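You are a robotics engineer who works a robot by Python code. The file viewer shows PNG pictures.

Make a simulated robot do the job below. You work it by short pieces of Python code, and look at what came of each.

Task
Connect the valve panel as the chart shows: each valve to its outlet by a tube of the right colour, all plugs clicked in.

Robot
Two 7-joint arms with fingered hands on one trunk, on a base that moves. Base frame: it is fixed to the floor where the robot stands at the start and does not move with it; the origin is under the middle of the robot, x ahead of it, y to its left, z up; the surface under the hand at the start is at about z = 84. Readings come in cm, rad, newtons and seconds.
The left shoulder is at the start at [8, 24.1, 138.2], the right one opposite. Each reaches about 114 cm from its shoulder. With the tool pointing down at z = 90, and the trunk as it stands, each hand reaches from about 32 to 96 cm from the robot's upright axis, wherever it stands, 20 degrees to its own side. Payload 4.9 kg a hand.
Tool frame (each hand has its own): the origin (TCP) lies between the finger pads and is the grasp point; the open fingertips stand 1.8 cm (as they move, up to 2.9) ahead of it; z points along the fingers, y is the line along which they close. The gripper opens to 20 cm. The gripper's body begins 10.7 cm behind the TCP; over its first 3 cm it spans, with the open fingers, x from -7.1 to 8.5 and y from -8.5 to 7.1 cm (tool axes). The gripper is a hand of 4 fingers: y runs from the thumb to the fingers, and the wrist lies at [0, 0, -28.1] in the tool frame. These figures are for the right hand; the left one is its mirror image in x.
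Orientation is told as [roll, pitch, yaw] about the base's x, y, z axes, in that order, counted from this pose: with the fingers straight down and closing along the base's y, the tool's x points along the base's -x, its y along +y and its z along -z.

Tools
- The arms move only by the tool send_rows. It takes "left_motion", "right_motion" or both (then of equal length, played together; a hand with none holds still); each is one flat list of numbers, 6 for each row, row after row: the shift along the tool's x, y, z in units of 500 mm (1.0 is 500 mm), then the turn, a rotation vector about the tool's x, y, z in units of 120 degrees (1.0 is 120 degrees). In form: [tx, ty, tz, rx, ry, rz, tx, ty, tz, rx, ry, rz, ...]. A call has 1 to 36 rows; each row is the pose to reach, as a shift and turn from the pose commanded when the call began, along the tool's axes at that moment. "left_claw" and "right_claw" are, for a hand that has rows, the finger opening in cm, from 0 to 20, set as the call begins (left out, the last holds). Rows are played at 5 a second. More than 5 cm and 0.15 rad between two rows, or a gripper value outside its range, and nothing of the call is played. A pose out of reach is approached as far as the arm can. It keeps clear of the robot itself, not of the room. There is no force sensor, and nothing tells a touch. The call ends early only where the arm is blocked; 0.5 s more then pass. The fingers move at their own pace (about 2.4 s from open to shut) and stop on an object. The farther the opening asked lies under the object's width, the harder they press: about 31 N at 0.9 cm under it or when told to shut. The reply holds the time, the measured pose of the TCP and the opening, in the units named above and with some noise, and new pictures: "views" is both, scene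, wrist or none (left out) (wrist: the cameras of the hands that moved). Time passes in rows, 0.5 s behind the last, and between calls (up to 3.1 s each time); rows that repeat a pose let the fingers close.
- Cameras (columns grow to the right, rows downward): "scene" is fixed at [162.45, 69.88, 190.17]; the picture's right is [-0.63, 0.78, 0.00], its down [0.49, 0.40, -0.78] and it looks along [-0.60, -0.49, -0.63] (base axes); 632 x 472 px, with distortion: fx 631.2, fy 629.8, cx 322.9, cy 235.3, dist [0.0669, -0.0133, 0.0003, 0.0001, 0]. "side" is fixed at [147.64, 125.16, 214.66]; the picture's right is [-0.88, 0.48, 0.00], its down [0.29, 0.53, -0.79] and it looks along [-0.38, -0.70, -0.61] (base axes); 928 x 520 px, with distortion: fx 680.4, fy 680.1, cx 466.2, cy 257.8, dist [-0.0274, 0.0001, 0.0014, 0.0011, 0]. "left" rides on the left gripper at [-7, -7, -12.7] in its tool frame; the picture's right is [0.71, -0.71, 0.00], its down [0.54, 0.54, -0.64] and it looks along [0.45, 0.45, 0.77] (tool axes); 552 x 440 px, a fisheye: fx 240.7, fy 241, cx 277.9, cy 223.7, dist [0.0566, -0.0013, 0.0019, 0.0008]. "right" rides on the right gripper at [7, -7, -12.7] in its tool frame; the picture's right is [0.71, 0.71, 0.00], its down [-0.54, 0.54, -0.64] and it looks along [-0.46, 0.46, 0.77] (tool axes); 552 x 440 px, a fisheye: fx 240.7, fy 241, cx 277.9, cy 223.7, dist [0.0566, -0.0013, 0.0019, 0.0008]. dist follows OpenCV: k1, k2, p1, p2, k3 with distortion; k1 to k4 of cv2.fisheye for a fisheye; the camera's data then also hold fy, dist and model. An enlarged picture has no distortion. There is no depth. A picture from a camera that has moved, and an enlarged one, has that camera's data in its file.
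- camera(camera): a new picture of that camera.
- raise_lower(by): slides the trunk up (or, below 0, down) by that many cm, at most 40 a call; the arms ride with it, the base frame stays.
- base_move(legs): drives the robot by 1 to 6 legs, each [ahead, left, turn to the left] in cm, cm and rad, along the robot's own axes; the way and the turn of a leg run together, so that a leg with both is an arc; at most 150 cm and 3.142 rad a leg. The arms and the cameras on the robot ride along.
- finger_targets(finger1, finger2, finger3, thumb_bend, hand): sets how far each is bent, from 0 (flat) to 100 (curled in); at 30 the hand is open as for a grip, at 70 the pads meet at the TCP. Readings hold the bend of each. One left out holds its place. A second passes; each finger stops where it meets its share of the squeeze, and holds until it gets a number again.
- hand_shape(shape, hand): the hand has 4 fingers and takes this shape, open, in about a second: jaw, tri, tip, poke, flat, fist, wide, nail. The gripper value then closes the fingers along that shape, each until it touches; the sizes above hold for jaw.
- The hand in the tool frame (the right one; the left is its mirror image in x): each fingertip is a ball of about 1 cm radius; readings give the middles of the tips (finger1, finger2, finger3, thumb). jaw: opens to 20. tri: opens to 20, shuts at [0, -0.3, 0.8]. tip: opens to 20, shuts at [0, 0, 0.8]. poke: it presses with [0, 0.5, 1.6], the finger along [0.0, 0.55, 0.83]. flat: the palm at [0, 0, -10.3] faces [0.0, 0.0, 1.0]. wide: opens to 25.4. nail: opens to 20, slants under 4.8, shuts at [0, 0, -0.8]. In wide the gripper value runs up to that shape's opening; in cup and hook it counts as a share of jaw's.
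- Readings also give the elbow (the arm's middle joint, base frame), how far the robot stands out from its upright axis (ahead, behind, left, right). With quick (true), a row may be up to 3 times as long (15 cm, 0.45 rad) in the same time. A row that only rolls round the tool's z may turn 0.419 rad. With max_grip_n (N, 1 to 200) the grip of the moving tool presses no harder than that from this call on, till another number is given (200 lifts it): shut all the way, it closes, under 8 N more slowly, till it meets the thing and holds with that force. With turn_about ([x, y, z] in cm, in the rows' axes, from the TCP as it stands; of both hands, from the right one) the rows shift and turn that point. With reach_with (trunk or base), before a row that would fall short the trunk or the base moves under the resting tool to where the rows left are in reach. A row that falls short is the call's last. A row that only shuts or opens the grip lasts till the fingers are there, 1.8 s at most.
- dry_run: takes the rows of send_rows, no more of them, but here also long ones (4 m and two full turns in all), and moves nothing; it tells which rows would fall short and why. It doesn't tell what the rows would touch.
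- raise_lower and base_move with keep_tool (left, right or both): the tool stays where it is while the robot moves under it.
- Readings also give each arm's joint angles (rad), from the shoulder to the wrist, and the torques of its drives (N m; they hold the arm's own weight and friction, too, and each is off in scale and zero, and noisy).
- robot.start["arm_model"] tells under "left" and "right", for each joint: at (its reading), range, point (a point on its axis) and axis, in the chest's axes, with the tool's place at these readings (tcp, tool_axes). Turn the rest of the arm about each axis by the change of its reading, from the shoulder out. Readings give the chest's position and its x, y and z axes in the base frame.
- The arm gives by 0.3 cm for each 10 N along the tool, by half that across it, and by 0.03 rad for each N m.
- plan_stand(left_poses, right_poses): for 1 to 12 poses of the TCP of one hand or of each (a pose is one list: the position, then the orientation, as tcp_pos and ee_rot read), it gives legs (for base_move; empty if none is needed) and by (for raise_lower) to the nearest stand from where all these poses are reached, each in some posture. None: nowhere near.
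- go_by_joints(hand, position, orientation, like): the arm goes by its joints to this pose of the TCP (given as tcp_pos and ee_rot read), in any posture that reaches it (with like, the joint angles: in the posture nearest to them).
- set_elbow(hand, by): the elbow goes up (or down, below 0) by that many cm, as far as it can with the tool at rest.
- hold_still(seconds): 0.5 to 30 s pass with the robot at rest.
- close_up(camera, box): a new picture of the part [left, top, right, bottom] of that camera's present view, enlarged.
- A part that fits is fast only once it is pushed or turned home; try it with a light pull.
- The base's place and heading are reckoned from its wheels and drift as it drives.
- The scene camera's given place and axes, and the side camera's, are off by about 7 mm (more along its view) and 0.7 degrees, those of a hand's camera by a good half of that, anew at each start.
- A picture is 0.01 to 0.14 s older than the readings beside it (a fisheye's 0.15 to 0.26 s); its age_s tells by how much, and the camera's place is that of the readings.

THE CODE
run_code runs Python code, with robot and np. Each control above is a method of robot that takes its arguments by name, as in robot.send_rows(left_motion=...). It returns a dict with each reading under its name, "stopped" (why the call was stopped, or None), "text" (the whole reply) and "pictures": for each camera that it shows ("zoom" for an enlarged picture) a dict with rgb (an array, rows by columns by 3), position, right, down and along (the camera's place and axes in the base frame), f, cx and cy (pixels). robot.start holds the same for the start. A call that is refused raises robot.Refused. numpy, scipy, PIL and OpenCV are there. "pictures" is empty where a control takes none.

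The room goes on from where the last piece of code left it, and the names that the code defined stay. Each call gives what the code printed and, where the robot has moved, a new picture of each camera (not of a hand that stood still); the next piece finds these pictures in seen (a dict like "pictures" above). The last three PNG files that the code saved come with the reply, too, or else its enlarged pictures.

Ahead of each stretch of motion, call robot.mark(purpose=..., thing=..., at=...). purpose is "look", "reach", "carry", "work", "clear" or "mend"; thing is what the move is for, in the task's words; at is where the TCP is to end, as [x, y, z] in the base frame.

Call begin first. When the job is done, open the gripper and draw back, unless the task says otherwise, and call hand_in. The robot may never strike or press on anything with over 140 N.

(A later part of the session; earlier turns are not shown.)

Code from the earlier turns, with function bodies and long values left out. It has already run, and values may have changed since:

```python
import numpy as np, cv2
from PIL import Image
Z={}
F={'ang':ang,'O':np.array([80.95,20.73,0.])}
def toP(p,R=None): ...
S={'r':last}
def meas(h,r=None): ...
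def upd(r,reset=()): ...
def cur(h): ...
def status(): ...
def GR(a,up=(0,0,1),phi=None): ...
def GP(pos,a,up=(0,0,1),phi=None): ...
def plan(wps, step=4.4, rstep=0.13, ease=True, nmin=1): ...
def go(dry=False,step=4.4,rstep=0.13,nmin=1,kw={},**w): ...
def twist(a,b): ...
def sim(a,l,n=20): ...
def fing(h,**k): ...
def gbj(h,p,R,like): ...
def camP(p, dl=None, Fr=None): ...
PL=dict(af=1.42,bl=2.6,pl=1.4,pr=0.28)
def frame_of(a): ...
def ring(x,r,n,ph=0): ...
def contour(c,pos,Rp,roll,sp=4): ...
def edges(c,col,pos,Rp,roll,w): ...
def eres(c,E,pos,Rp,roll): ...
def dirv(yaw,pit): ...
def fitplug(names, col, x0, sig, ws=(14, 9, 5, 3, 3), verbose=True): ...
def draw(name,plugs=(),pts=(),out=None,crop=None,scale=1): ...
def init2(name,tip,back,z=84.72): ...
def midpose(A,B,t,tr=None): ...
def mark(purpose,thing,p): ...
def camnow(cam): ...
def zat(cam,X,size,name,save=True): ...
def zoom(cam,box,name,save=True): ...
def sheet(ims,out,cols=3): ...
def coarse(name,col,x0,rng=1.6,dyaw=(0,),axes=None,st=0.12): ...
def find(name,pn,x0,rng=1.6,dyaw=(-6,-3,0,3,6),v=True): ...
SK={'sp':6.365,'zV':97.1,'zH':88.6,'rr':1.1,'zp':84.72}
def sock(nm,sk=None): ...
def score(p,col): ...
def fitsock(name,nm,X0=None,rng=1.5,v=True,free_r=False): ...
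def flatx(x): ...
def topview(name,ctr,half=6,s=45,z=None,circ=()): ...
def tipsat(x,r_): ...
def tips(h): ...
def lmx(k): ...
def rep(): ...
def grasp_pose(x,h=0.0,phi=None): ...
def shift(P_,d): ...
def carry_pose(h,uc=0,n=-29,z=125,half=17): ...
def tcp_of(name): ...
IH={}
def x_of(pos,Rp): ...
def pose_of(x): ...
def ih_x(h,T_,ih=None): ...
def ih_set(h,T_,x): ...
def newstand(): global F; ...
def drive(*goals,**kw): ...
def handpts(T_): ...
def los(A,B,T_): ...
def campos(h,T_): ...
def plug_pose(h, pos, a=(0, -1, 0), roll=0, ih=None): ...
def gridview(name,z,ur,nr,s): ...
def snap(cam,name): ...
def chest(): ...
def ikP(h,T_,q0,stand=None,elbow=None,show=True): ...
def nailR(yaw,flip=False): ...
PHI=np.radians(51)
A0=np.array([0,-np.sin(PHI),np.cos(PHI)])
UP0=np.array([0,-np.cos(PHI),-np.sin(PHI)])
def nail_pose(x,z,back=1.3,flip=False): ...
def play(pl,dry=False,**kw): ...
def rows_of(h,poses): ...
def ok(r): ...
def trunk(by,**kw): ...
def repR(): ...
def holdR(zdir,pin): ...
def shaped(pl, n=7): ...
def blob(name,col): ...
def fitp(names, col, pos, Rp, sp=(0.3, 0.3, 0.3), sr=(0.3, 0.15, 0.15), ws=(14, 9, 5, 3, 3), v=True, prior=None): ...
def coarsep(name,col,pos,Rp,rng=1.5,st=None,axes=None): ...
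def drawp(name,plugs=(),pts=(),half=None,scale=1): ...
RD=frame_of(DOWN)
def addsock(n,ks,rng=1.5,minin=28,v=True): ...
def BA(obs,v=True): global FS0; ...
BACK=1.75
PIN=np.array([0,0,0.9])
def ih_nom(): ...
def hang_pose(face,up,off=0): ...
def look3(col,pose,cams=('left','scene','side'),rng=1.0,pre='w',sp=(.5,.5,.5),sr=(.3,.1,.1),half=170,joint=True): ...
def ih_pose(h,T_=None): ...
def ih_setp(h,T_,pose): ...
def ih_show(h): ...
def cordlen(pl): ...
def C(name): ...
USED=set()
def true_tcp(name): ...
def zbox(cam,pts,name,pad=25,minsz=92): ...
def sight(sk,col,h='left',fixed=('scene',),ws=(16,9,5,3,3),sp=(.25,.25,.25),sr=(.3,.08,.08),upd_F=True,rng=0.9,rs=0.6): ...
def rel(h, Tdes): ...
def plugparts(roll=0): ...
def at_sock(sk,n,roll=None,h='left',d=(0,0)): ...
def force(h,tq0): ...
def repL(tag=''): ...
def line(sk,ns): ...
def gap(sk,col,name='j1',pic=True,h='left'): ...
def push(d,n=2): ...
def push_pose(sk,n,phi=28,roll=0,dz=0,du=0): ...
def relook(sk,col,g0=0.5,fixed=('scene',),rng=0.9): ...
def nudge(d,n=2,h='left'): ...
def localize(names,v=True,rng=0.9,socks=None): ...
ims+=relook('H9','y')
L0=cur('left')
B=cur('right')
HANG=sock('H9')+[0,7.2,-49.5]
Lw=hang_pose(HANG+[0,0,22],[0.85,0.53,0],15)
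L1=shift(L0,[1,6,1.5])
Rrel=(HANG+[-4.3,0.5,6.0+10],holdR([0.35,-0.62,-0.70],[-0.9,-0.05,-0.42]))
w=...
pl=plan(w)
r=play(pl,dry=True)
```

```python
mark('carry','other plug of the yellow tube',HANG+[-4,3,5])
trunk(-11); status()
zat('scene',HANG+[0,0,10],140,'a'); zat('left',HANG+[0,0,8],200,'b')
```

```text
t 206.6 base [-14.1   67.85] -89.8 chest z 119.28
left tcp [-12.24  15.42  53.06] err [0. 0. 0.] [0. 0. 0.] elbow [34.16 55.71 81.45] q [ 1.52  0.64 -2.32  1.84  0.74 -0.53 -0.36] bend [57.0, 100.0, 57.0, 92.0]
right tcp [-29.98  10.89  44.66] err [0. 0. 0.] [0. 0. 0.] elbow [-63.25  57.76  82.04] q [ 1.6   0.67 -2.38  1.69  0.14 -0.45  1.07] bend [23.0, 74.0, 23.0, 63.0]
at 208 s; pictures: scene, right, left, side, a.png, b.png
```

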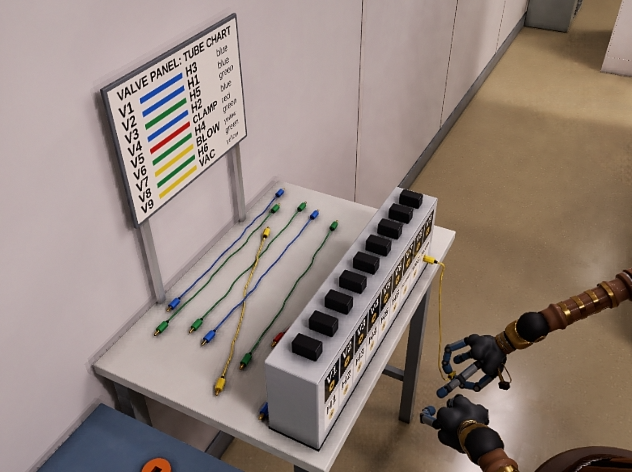

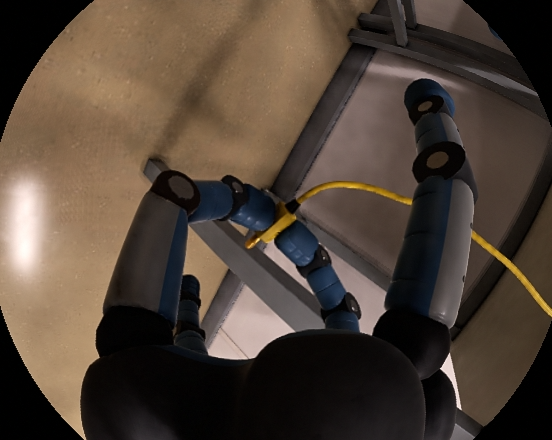

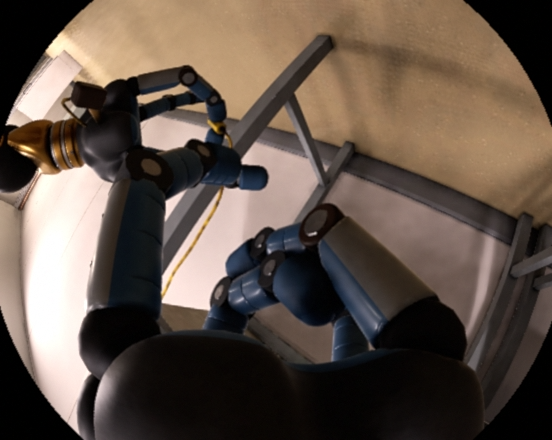

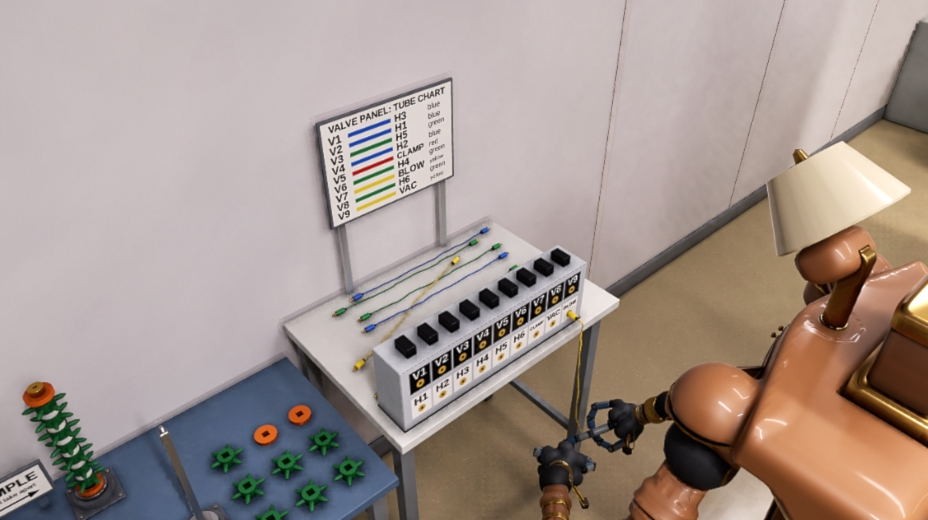

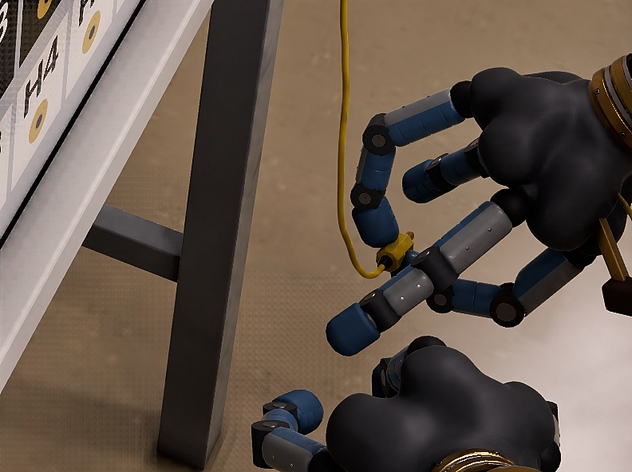

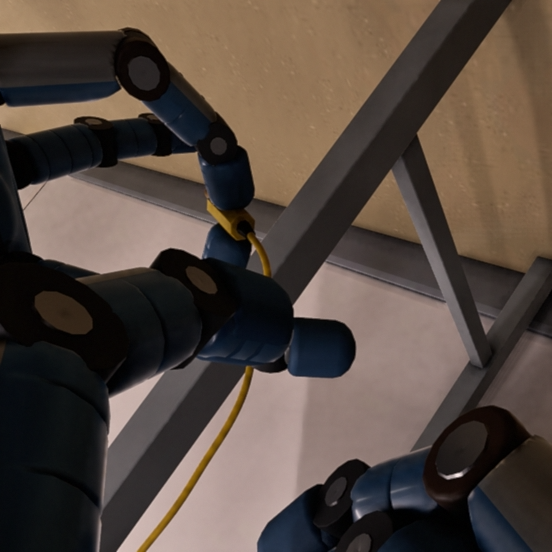

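```python
import os
status()
print(PL, PIN, A0, UP0, np.degrees(PHI), BACK, F, SK)
snap('scene','s1'); snap('side','s2')
sheet([C('s1')['rgb'],C('s2')['rgb']],'a',1)
```

```text
t 206.6 base [-14.1   67.85] -89.8 chest z 119.28
left tcp [-12.24  15.42  53.06] err [0. 0. 0.] [0. 0. 0.] elbow [34.16 55.71 81.45] q [ 1.52  0.64 -2.32  1.84  0.74 -0.53 -0.36] bend [57.0, 100.0, 57.0, 92.0]
right tcp [-29.98  10.89  44.66] err [0. 0. 0.] [0. 0. 0.] elbow [-63.25  57.76  82.04] q [ 1.6   0.67 -2.38  1.69  0.14 -0.45  1.07] bend [23.0, 74.0, 23.0, 63.0]
{'af': np.float64(1.4723727653620056), 'bl': np.float64(2.5729957447977), 'pl': np.float64(1.4445727291391828), 'pr': np.float64(0.2715693619245171), 'ch': np.float64(0.03612723716440835)} [0.  0.  0.9] [ 0.   -0.78  0.63] [ 0.   -0.63 -0.78] 51.0 1.75 {'ang': np.float64(0.21149873615257966), 'O': array([79.64, 19.33,  0.  ])} {'sp': np.float64(6.3934583580348905), 'zV': np.float64(97.54754384528692), 'zH': np.float64(89.05699258234284), 'rr': 1.1, 'zp': np.float64(84.61436686093492)}
at 208 s; pictures: a.png
```

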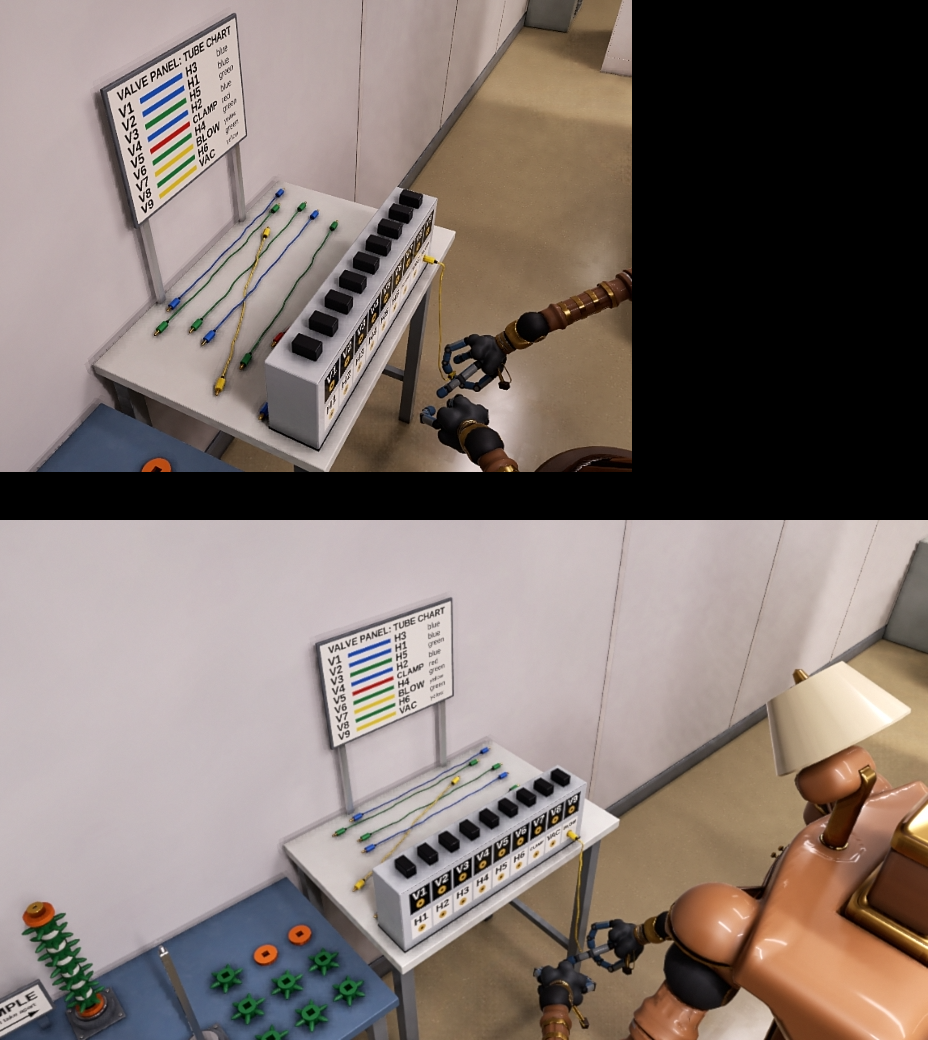

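```python
pR=cur('right')[0]
zat('scene',pR+[3,0,5],150,'s1',0); zat('side',pR+[3,0,5],160,'s2',0); zat('right',pR,200,'s3',0); zat('left',HANG,200,'s4',0)
sheet([C(n)['rgb'] for n in ['s1','s2','s3','s4']],'a',2)
print(cur('right'), tips('right'), tips('left'))
```

```text
(array([-29.98,  10.89,  44.66]), array([[ 0.91, -0.23,  0.35],
       [ 0.05, -0.78, -0.62],
       [ 0.42,  0.58, -0.7 ]])) [[-18.89  11.27  49.45]
 [-30.69  10.36  46.12]
 [-40.77  10.1   39.29]
 [-29.97  12.5   44.51]] [[-14.98  18.66  52.55]
 [ -5.87  19.46  56.1 ]
 [-10.5   11.59  52.46]
 [-11.42  15.93  57.3 ]]
at 208 s; pictures: a.png
```

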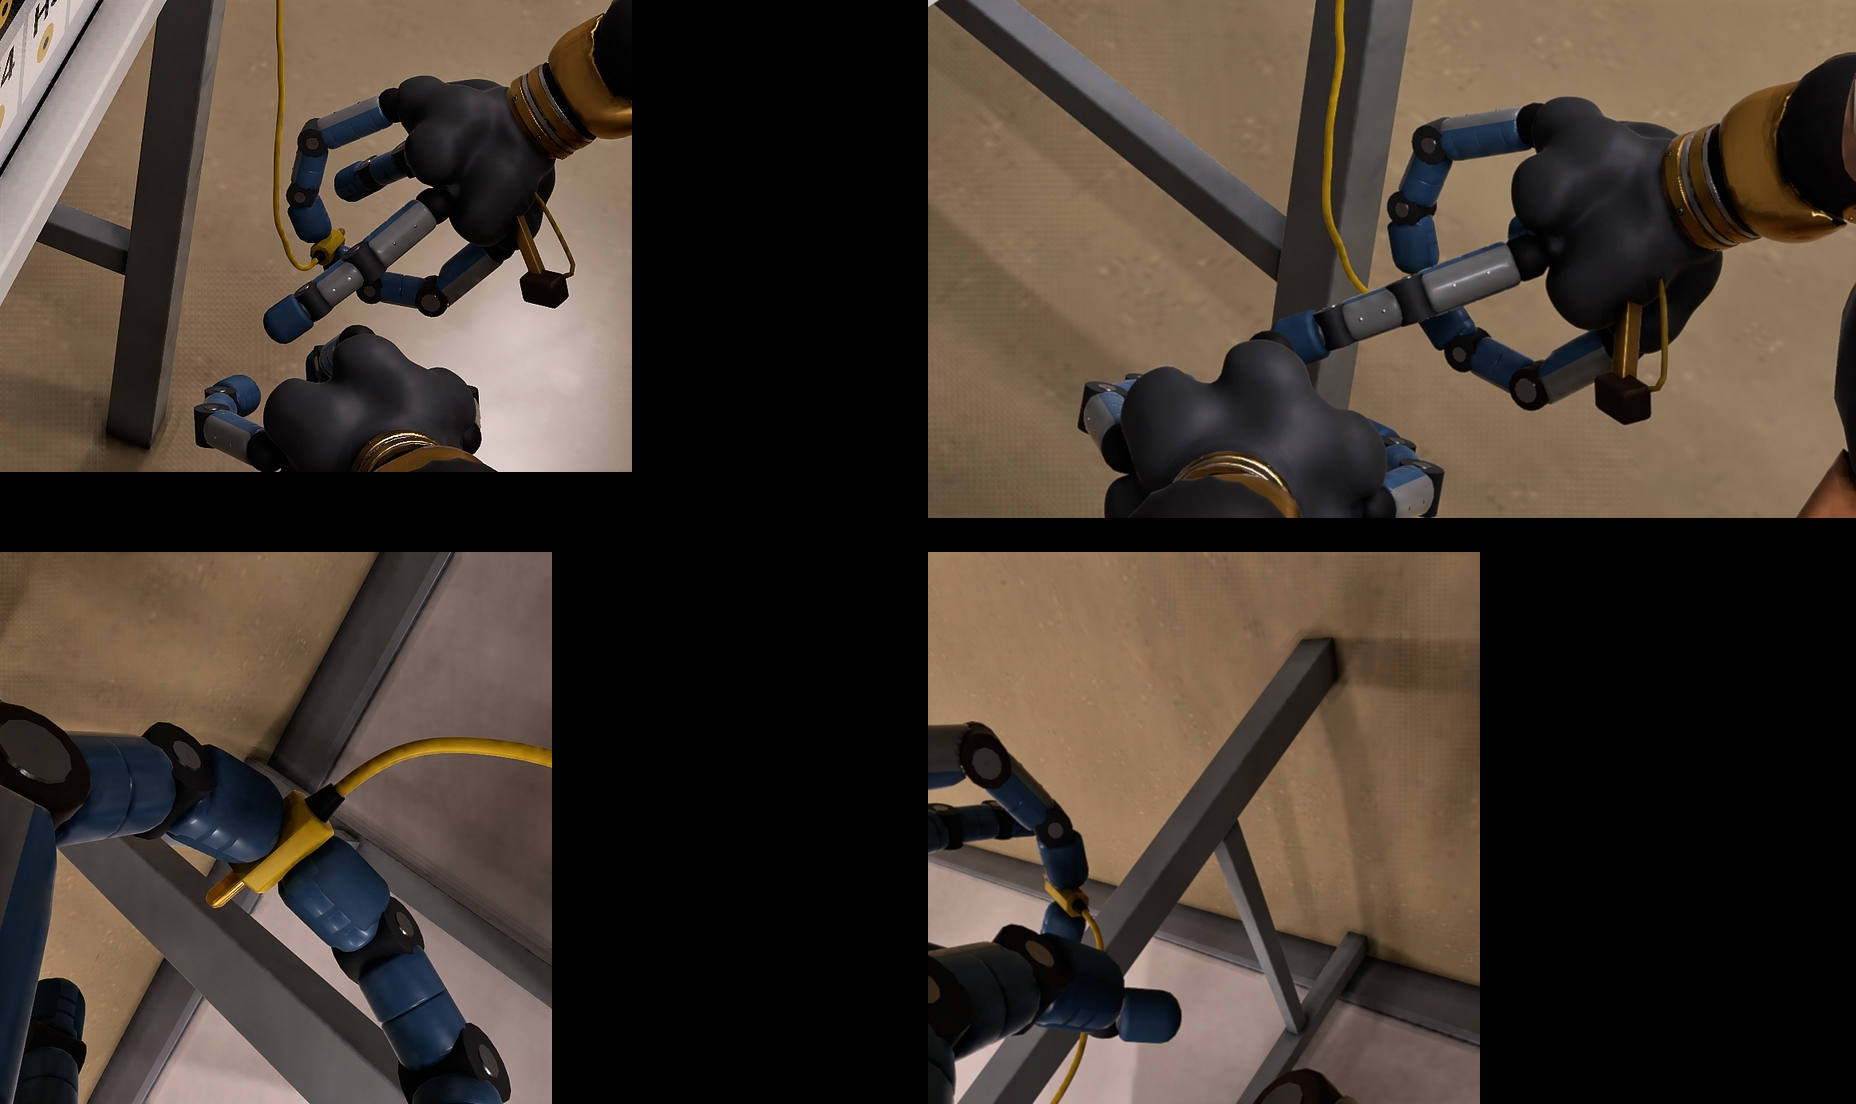

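```python
T0=cur('right'); zt=T0[1][:,2]
T1=(T0[0]-zt*5,T0[1]); T2=(T0[0]+np.array([-13,16,17]),T0[1])
pl=plan({'right':[T1,T2]}); pl['right']=[T0]*3+pl['right']
r=play(pl,dry=True)
if ok(r):
    mark('clear','yellow tube',T2[0]); play(pl,right_claw=4.5); status()
```

```text
rows 11 right hand would fall short: row 9, 10, 11 (row 9: joint 1, 3 at its end (1 is at the shoulder); short by 3.0 cm and 0.0 rad; another posture of the arm reaches the last pose; with reach_with the robot looks for a place from which the rows are in reach)
at 208 s; pictures: scene, side
```

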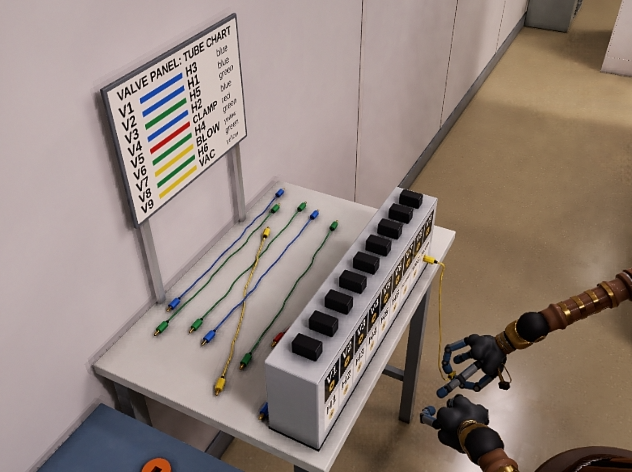

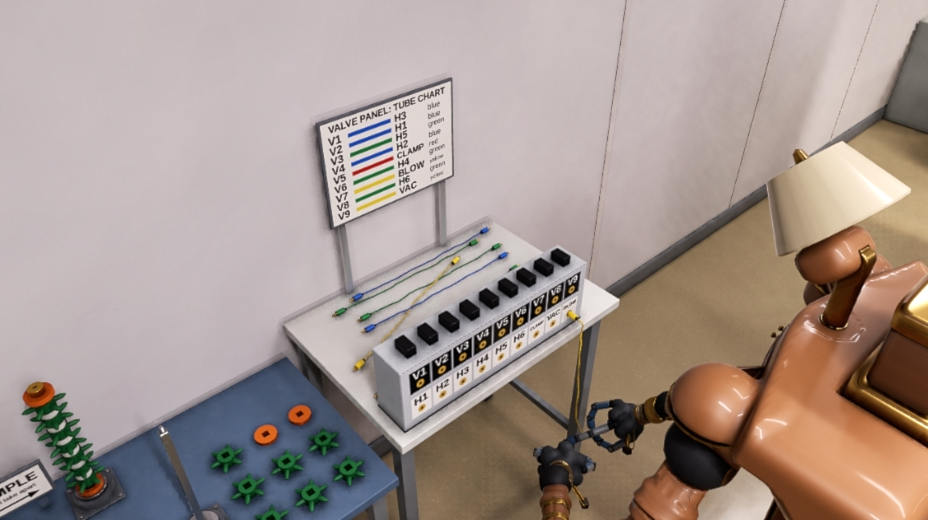

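```python
T0=cur('right'); zt=T0[1][:,2]
T1=(T0[0]-zt*5,T0[1])
for d in ([-14,7,16],[-14,4,14],[-10,8,10]):
    T2=(T0[0]+np.array(d,float),T0[1])
    pl=plan({'right':[T1,T2]}); pl['right']=[T0]*3+pl['right']
    r=play(pl,dry=True)
    if ok(r):
        mark('clear','yellow tube',T2[0]); play(pl,right_claw=4.5); status(); break
```

```text
rows 10 every row is in reach
t 211.1 base [-14.1   67.85] -89.8 chest z 119.25
left tcp [-12.27  15.41  53.02] err [-0.03 -0.   -0.04] [0. 0. 0.] elbow [34.16 55.71 81.45] q [ 1.51  0.64 -2.32  1.84  0.74 -0.53 -0.36] bend [57.0, 100.0, 57.0, 92.0]
right tcp [-44.29  17.76  60.59] err [-0.31 -0.13 -0.07] [ 0.06 -0.23  0.08] elbow [-77.89  63.79  98.82] q [ 1.74  1.17 -2.43  2.14  0.28 -0.43  1.2 ] bend [0.0, 66.0, 0.0, 56.0]
at 212 s; pictures: scene, right, side
```

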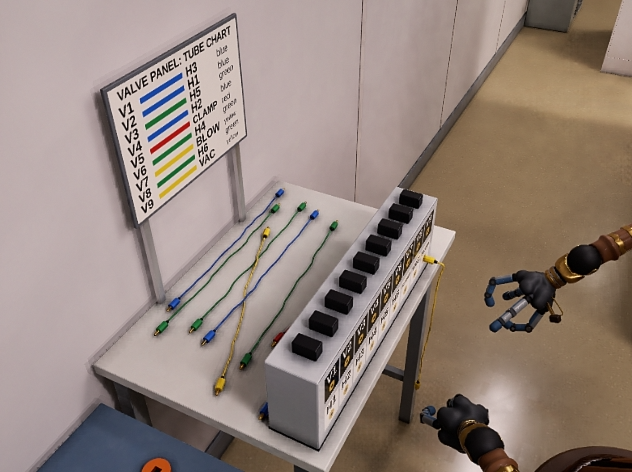

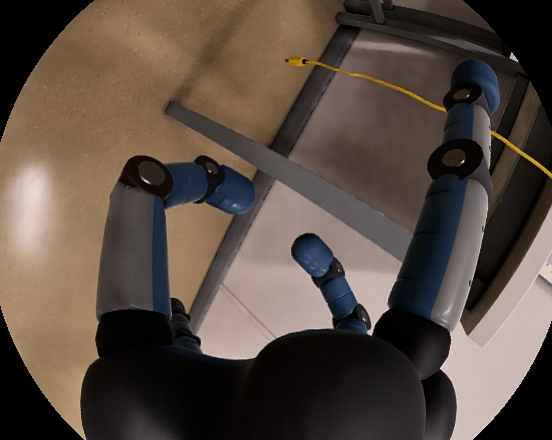

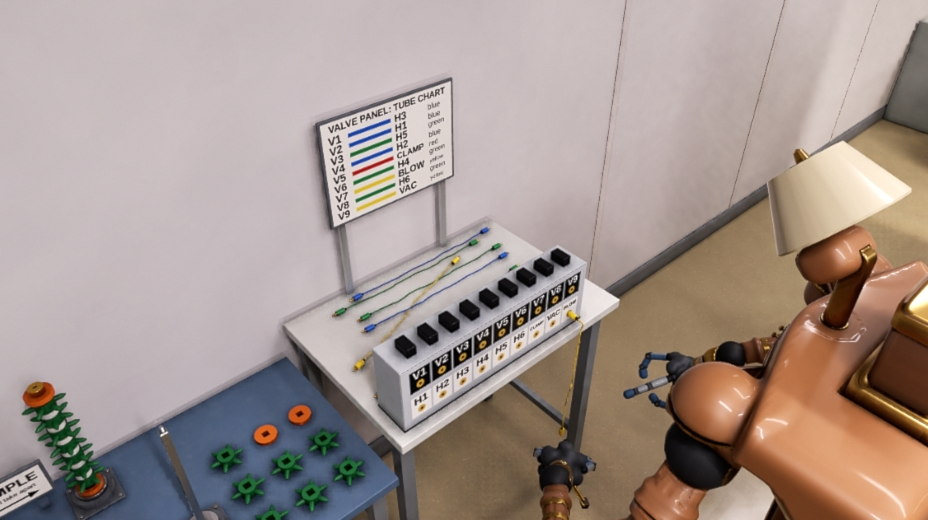

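```python
print(RD)
for k in range(2):
    o=look3('y',(np.array(HANG),RD),cams=('left','right','scene','side'),rng=3.5)
```

```text
[[ 0. -1.  0.]
 [ 0.  0.  1.]
 [-1.  0.  0.]]
['wleft'] [-24.77   5.01  41.15] axis [-0.1  -0.07 -0.99] d [ 0.1   0.13 -0.01] [-1.5  4.   5.6] ['73/91']
['wright'] [-26.16   4.64  41.14] axis [-0.07 -0.09 -0.99] d [ 0.17 -0.04 -0.11] [10.2  5.7  3.3] ['54/61']
['wscene'] [-25.92   3.81  40.34] axis [-0.09 -0.06 -0.99] d [-0.04  0.09 -0.06] [2.4 3.6 5. ] ['62/65']
['wside'] [-25.59   4.15  40.97] axis [-0.08 -0.06 -1.  ] d [-0.05  0.07 -0.01] [0.6 3.2 4.4] ['56/59']
tri [-25.83   3.89  40.46] [0.05 0.07 0.05 0.09]
['wleft'] [-24.78   5.    41.14] axis [-0.09 -0.07 -0.99] d [ 0.1   0.13 -0.02] [-1.4  3.8  5.4] ['73/91']
['wright'] [-26.16   4.64  41.14] axis [-0.06 -0.09 -0.99] d [ 0.17 -0.04 -0.11] [10.2  5.7  3.2] ['53/61']
['wscene'] [-25.92   3.82  40.34] axis [-0.09 -0.06 -0.99] d [-0.04  0.09 -0.06] [2.4 3.6 5. ] ['62/65']
['wside'] [-25.59   4.15  40.98] axis [-0.08 -0.06 -1.  ] d [-0.05  0.07 -0.01] [0.7 3.2 4.4] ['57/60']
tri [-25.83   3.89  40.46] [0.05 0.07 0.05 0.09]
at 213 s; pictures: a.png
```

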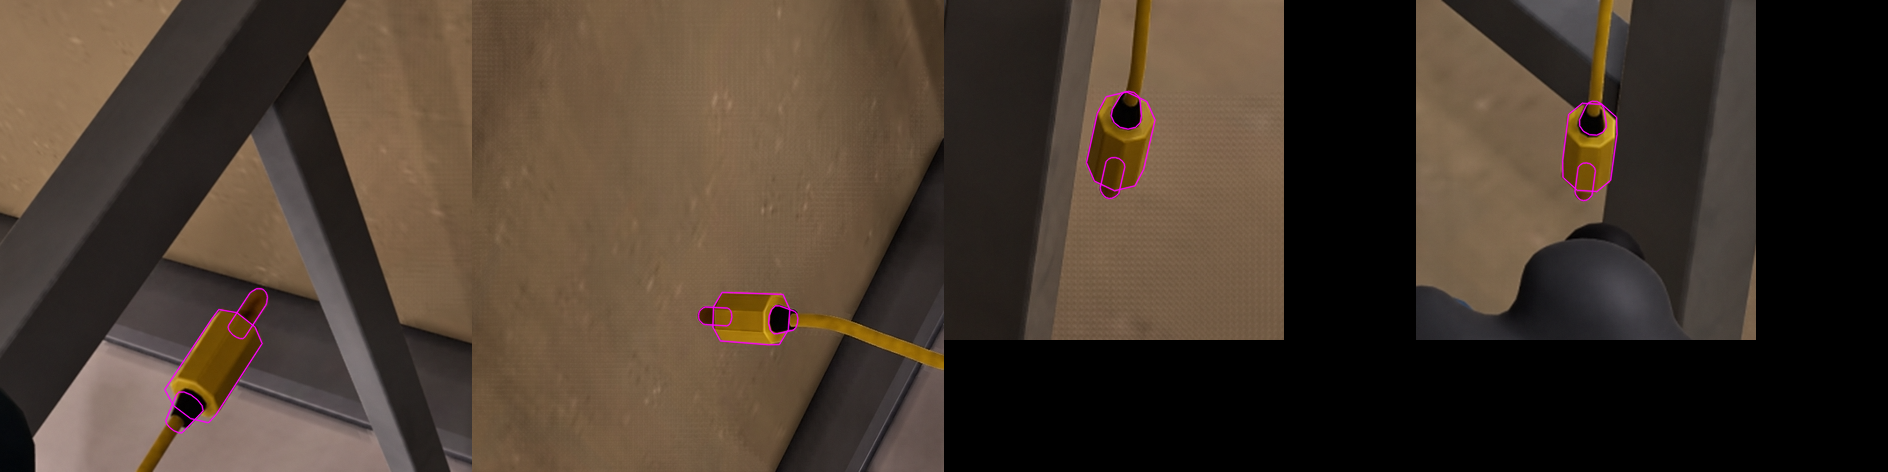

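```python
o=look3('y',(np.array([-25.7,6,40.4]),RD),cams=('left','right','scene','side'),rng=3.5)
```

```text
['wleft'] [-25.05   4.67  40.92] axis [-0.1  -0.07 -0.99] d [ 0.11  0.16 -0.15] [1.3 4.1 5.4] ['75/92']
['wright'] [-26.44   5.15  40.73] axis [-0.06 -0.04 -1.  ] d [ 0.04  0.04 -0.06] [0.7 2.3 3.7] ['26/66']
['wscene'] [-25.65   3.88  40.69] axis [-0.09 -0.06 -0.99] d [-0.04  0.08 -0.1 ] [2.3 3.7 5.3] ['62/65']
['wside'] [-25.51   4.22  41.11] axis [-0.08 -0.06 -1.  ] d [-0.02  0.05  0.02] [0.9 3.3 4.4] ['56/59']
tri [-26.01   3.87  40.13] [0.29 0.51 0.11 0.15]
at 213 s; pictures: a.png
```

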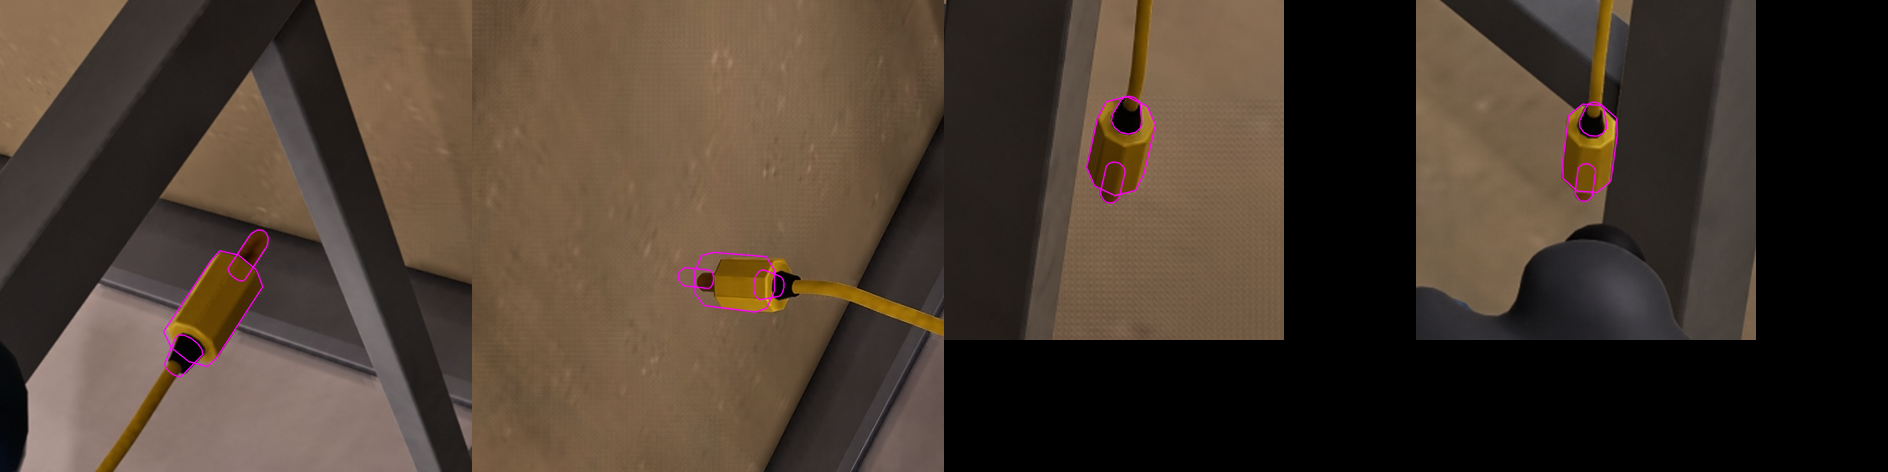

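```python
UPH=np.array([0.85,0.53,0]); fc=np.array([-25.7,5.3,40.3])
T1=hang_pose(fc,UPH,6.5)
r=go(left=[T1],dry=True)
IH['left']=ih_nom(); IH['left']['p']=IH['left']['p']+np.array([0,-0.08,0.3])
Tg=hang_pose(fc,UPH,0); Tp=plug_pose('left',sock('V7')+[0,4.5,0],roll=-15)
print(T1[0],Tg[0],Tp[0])
Tm=midpose(Tg,Tp,0.5); Tm=(np.array([-17,17,68.]),Tm[1])
r2=go(left=[T1,Tg,Tm,shift(Tp,[0,5,-2]),Tp],dry=True)
if ok(r):
    mark('reach','yellow tube',Tg[0]); go(left=[T1],step=3.0); status()
    o=look3('y',(fc,RD),cams=('left','right','scene'),rng=3.5)
```

```text
rows 5 every row is in reach
[-19.59   9.11  42.62] [-25.11   5.67  42.62] [-13.02   7.07  98.4 ]
rows 28 every row is in reach
t 215.7 base [-14.1   67.85] -89.8 chest z 119.21
left tcp [-19.54   9.19  42.41] err [ 0.05  0.08 -0.21] [ 0.2   0.12 -0.22] elbow [24.53 48.03 78.76] q [ 1.07  0.46 -2.    1.37  0.93 -0.36 -0.59] bend [57.0, 100.0, 57.0, 91.0]
right tcp [-44.35  17.73  60.59] err [-0.36 -0.16 -0.07] [ 0.06 -0.11  0.08] elbow [-77.88  63.56  98.98] q [ 1.74  1.17 -2.43  2.14  0.27 -0.43  1.2 ] bend [0.0, 66.0, 0.0, 56.0]
['wleft'] [-25.95   4.03  40.39] axis [-0.09 -0.05 -0.99] d [ 0.2   0.66 -0.83] [3.3 3.  5.4] ['133/147']
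['wright'] [-26.39   4.9   40.27] axis [-0.07 -0.04 -1.  ] d [ 0.03  0.07 -0.06] [4.  2.6 3.8] ['29/66']
['wscene'] [-25.86   4.09  40.61] axis [-0.09 -0.05 -0.99] d [-0.06  0.1  -0.07] [2.1 3.2 5.3] ['63/65']
tri [-26.1    4.16  40.14] [0.32 0.45 0.18]
at 216 s; pictures: scene, left, side, a.png
```

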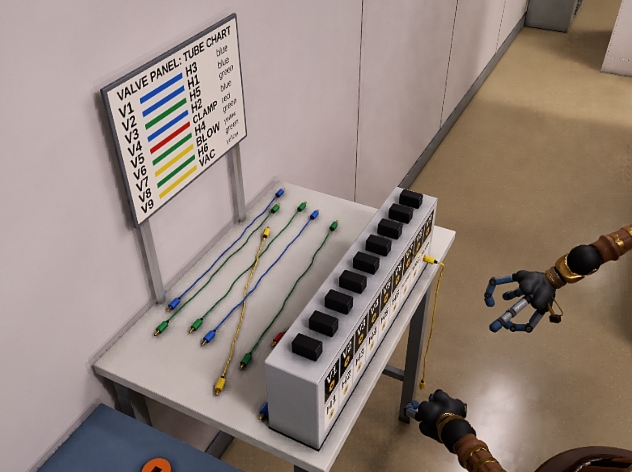

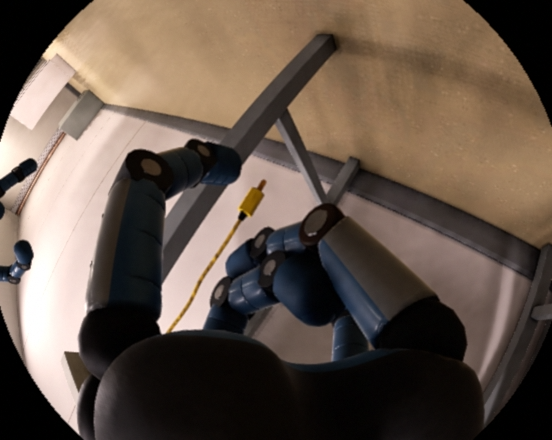

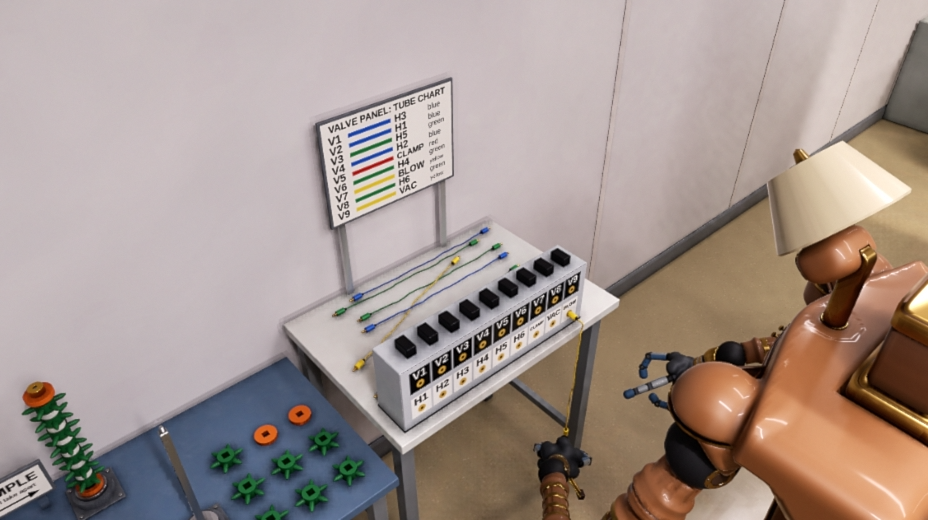

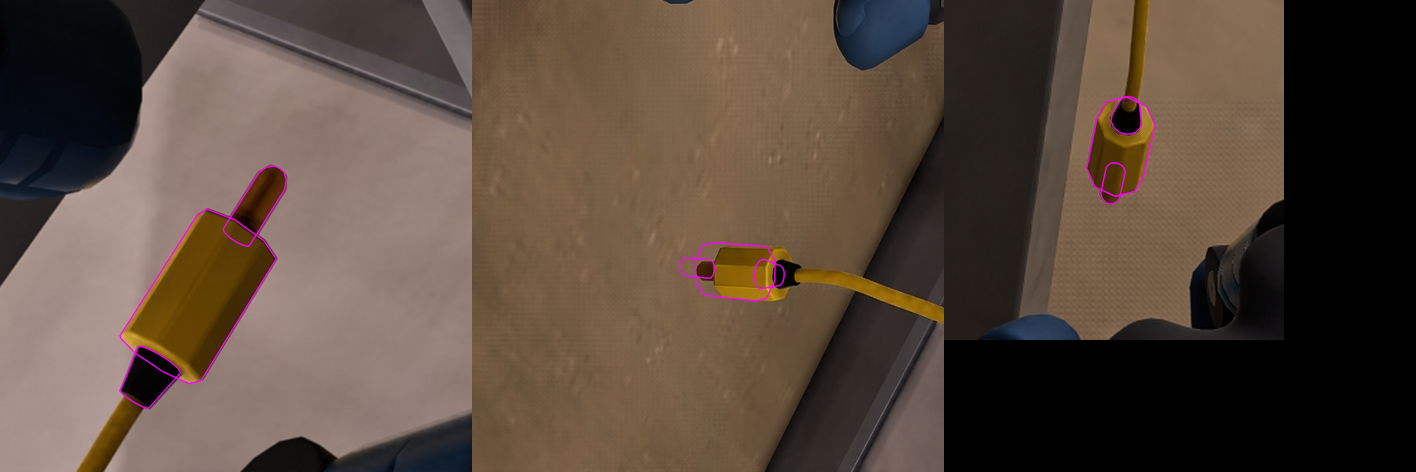

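```python
def Rax(a):
    a=np.array(a,float); a/=np.linalg.norm(a); z=RD[:,2]-a*(RD[:,2]@a); z/=np.linalg.norm(z); return np.stack([a,np.cross(z,a),z],1)
def hang_pose2(face,ax,up,off=0):
    ax=np.array(ax,float); ax/=np.linalg.norm(ax); up=np.array(up,float); up=up-ax*(up@ax); up/=np.linalg.norm(up)
    return GP(np.array(face)-ax*BACK+up*off,ax,up)
o=look3('y',(np.array([-25.9,4.0,40.5]),Rax([-0.09,-0.05,-1])),cams=('left','right','scene'),rng=0.8)
X=o['X']; ax=o['wleft'][1][:,0]
Tg=hang_pose2(X,ax,UPH,0)
if np.linalg.norm(X-[-25.9,4,40.5])<0.5:
    go(left=[hang_pose2(X,ax,UPH,2.5),Tg],step=2.2); status()
```

```text
['wleft'] [-26.01   3.94  40.37] axis [-0.1  -0.06 -0.99] d [-0.02  0.07 -0.14] [4.8 0.5 0.7] ['136/148']
['wright'] [-25.94   4.09  40.33] axis [-0.09 -0.05 -0.99] d [-0.   -0.03 -0.05] [7.5 0.1 0.3] ['60/67']
['wscene'] [-25.95   4.06  40.51] axis [-0.1  -0.06 -0.99] d [-0.    0.03 -0.02] [2.4 0.4 0.4] ['63/65']
tri [-25.96   4.07  40.39] [0.04 0.07 0.06]
t 217.9 base [-14.1   67.85] -89.8 chest z 119.24
left tcp [-25.03   4.42  42.58] err [ 0.11 -0.15 -0.03] [0.21 0.06 0.01] elbow [21.97 34.87 83.78] q [ 0.57  0.7  -2.04  1.16  1.49  0.07 -0.68] bend [57.0, 100.0, 57.0, 92.0]
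right tcp [-44.34  17.73  60.59] err [-0.35 -0.16 -0.07] [ 0.06 -0.11  0.08] elbow [-77.88  63.56  98.98] q [ 1.74  1.17 -2.43  2.14  0.27 -0.43  1.2 ] bend [0.0, 66.0, 0.0, 56.0]
at 218 s; pictures: scene, left, side, a.png
```

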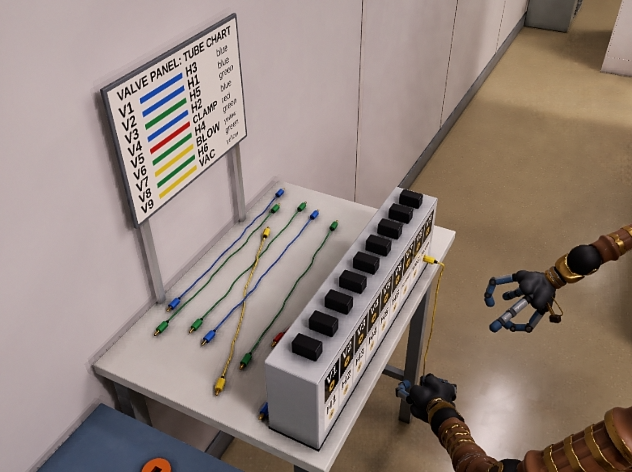

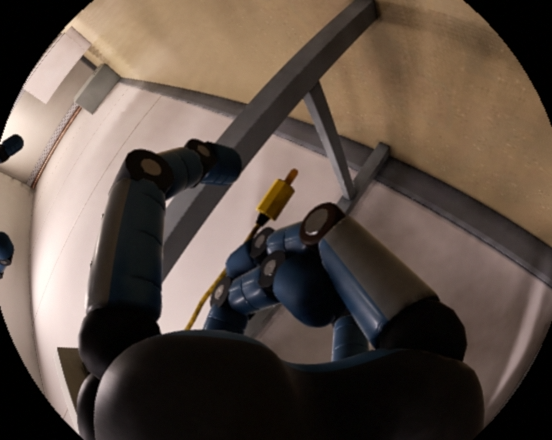

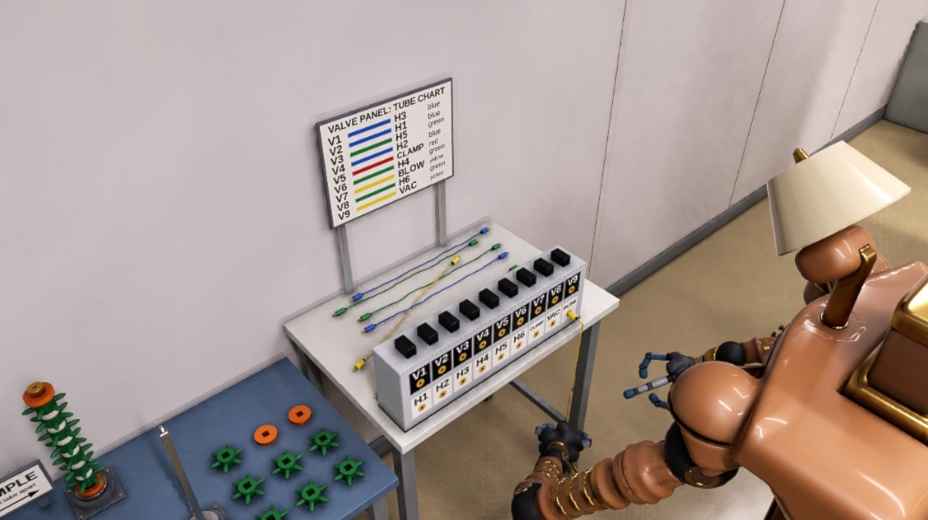

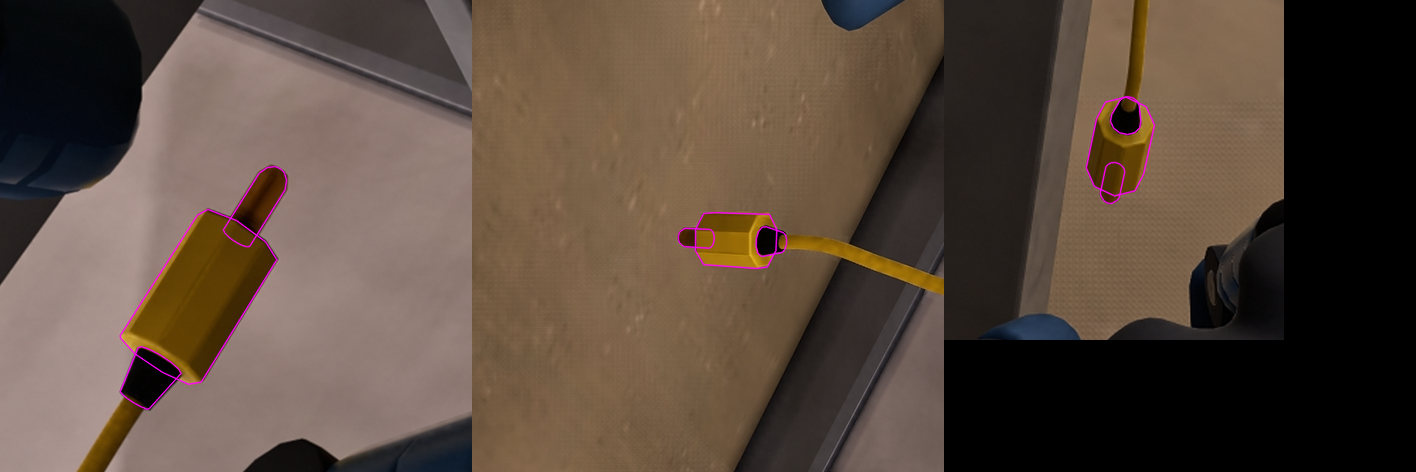

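```python
o=look3('y',(X,Rax(ax)),cams=('left','right'),rng=0.8)
IH['left']=None; ih_setp('left',toP(*meas('left')),(o['X'],o['wleft'][1])); ih_show('left')
zat('left',X,200,'s1',0); zat('right',X,120,'s2',0)
sheet([drawp('wleft',[o['wleft']]),drawp('wright',[o['wright']]),C('s1')['rgb'],C('s2')['rgb']],'a',4)
```

```text
['wleft'] [-26.1    4.01  40.41] axis [-0.05  0.03 -1.  ] d [-0.    0.08 -0.1 ] [ 9.2 -5.3 -2.7] ['180/213']
['wright'] [-25.68   3.8   40.91] axis [-0.13 -0.03 -0.99] d [-0.09  0.04 -0.01] [ 5.2 -1.5  1.8] ['33/68']
tri [-25.85   3.99  40.69] [0.34 0.34]
left face from pinch (ax,left,up) [1.42 0.06 0.01] axis left/up deg [2.4 5.3]
at 218 s; pictures: none, as the robot has not moved
```

View /workdir/runs/start0/a.png

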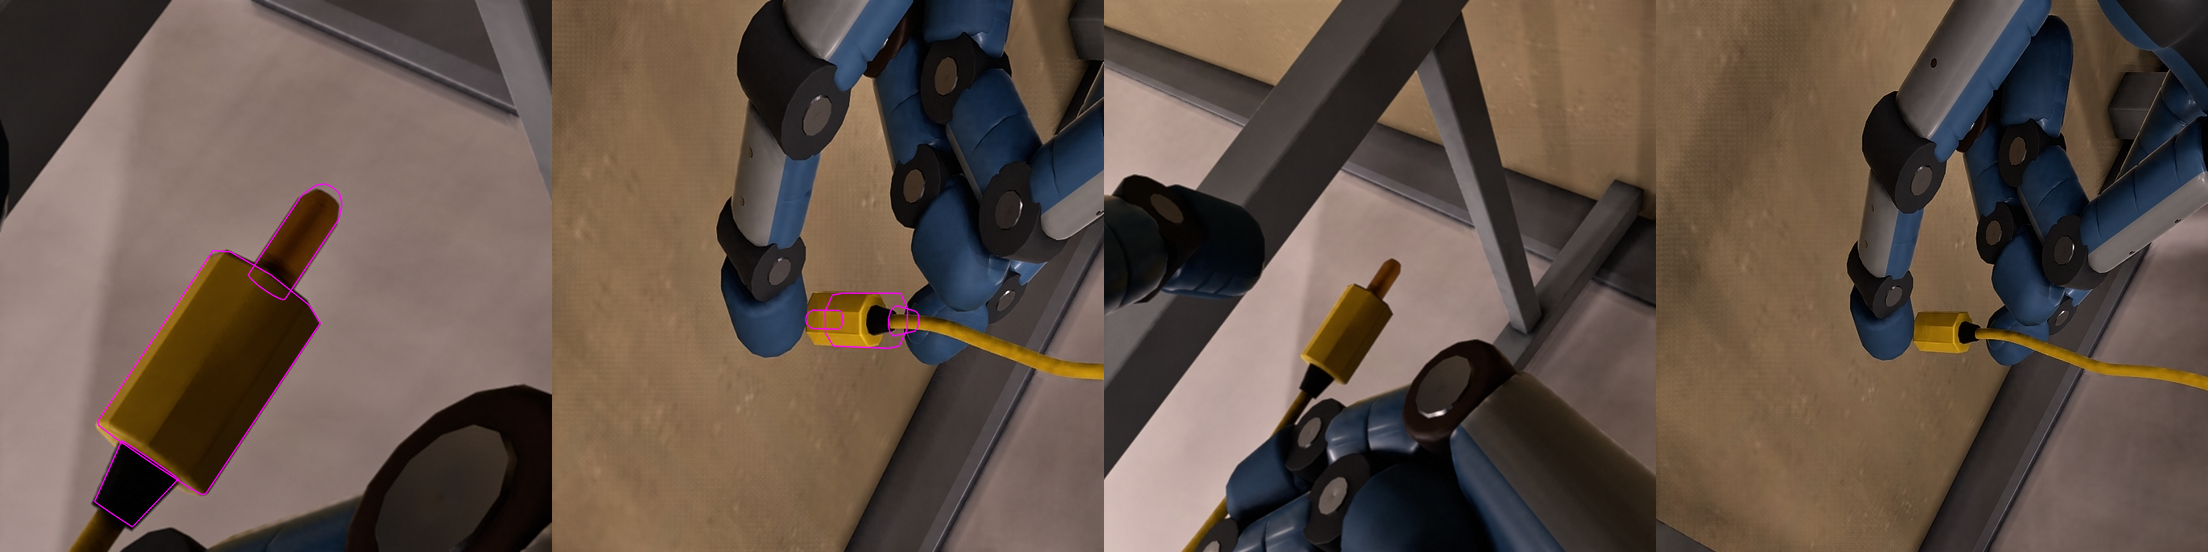

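```python
def sheet(ims,out,cols=3):
    ims=list(ims); h=max(i.shape[0] for i in ims); w=max(i.shape[1] for i in ims); rows=(len(ims)+cols-1)//cols
    S_=np.zeros((rows*h,min(cols,len(ims))*w,3),np.uint8)
    for k,i in enumerate(ims): S_[(k//cols)*h:(k//cols)*h+i.shape[0],(k%cols)*w:(k%cols)*w+i.shape[1]]=i
    f=min(1,1900/S_.shape[1],1900/S_.shape[0])
    if f<1: S_=cv2.resize(S_,None,fx=f,fy=f,interpolation=cv2.INTER_AREA)
    Image.fromarray(S_).save(out+'.png')
def ih_reset():
    IH['left']=ih_nom(); IH['left']['p']=IH['left']['p']+np.array([0,-0.08,0.3])
def spacing(): 
    t=np.array(S['r']['left_fingertips']); return np.linalg.norm(t[0]-t[2])
ih_reset()
Tg=cur('left'); Tp=plug_pose('left',sock('V7')+[0,4.5,0],roll=-15)
Tm=midpose(Tg,Tp,0.5); Tm=(np.array([-17,16,68.]),Tm[1])
way=[Tm,shift(Tp,[0,4,-3]),Tp]
r2=go(left=way,dry=True)
fing('left',finger1=70,finger3=70); print(S['r']['left_bend'],S['r']['left_fingertips'],spacing())
if ok(r2) and 2.5<spacing()<3.9:
    mark('carry','yellow tube',Tp[0]); go(left=way); status(); print(spacing())
```

```text
rows 24 every row is in reach
[66.0, 100.0, 66.0, 92.0] [[-1.81, 0.06, 0.99], [-0.04, -2.4, -7.77], [1.73, -0.03, 1.01], [-0.01, 2.68, -3.43]] 3.5412003614593743
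t 225.4 base [-14.1   67.85] -89.8 chest z 119.6
left tcp [-12.87   7.02  98.4 ] err [ 0.14 -0.04  0.  ] [-0.24  0.16 -0.38] elbow [ 21.36  17.69 129.46] q [ 0.35  1.81 -1.71  2.24  1.08 -1.74 -1.35] bend [67.0, 100.0, 67.0, 92.0]
right tcp [-44.35  17.73  60.59] err [-0.36 -0.16 -0.07] [ 0.06 -0.11  0.08] elbow [-77.96  63.74  99.  ] q [ 1.74  1.17 -2.43  2.13  0.27 -0.43  1.19] bend [0.0, 66.0, 0.0, 56.0]
2.8604370295463597
at 226 s; pictures: scene, left, side
```

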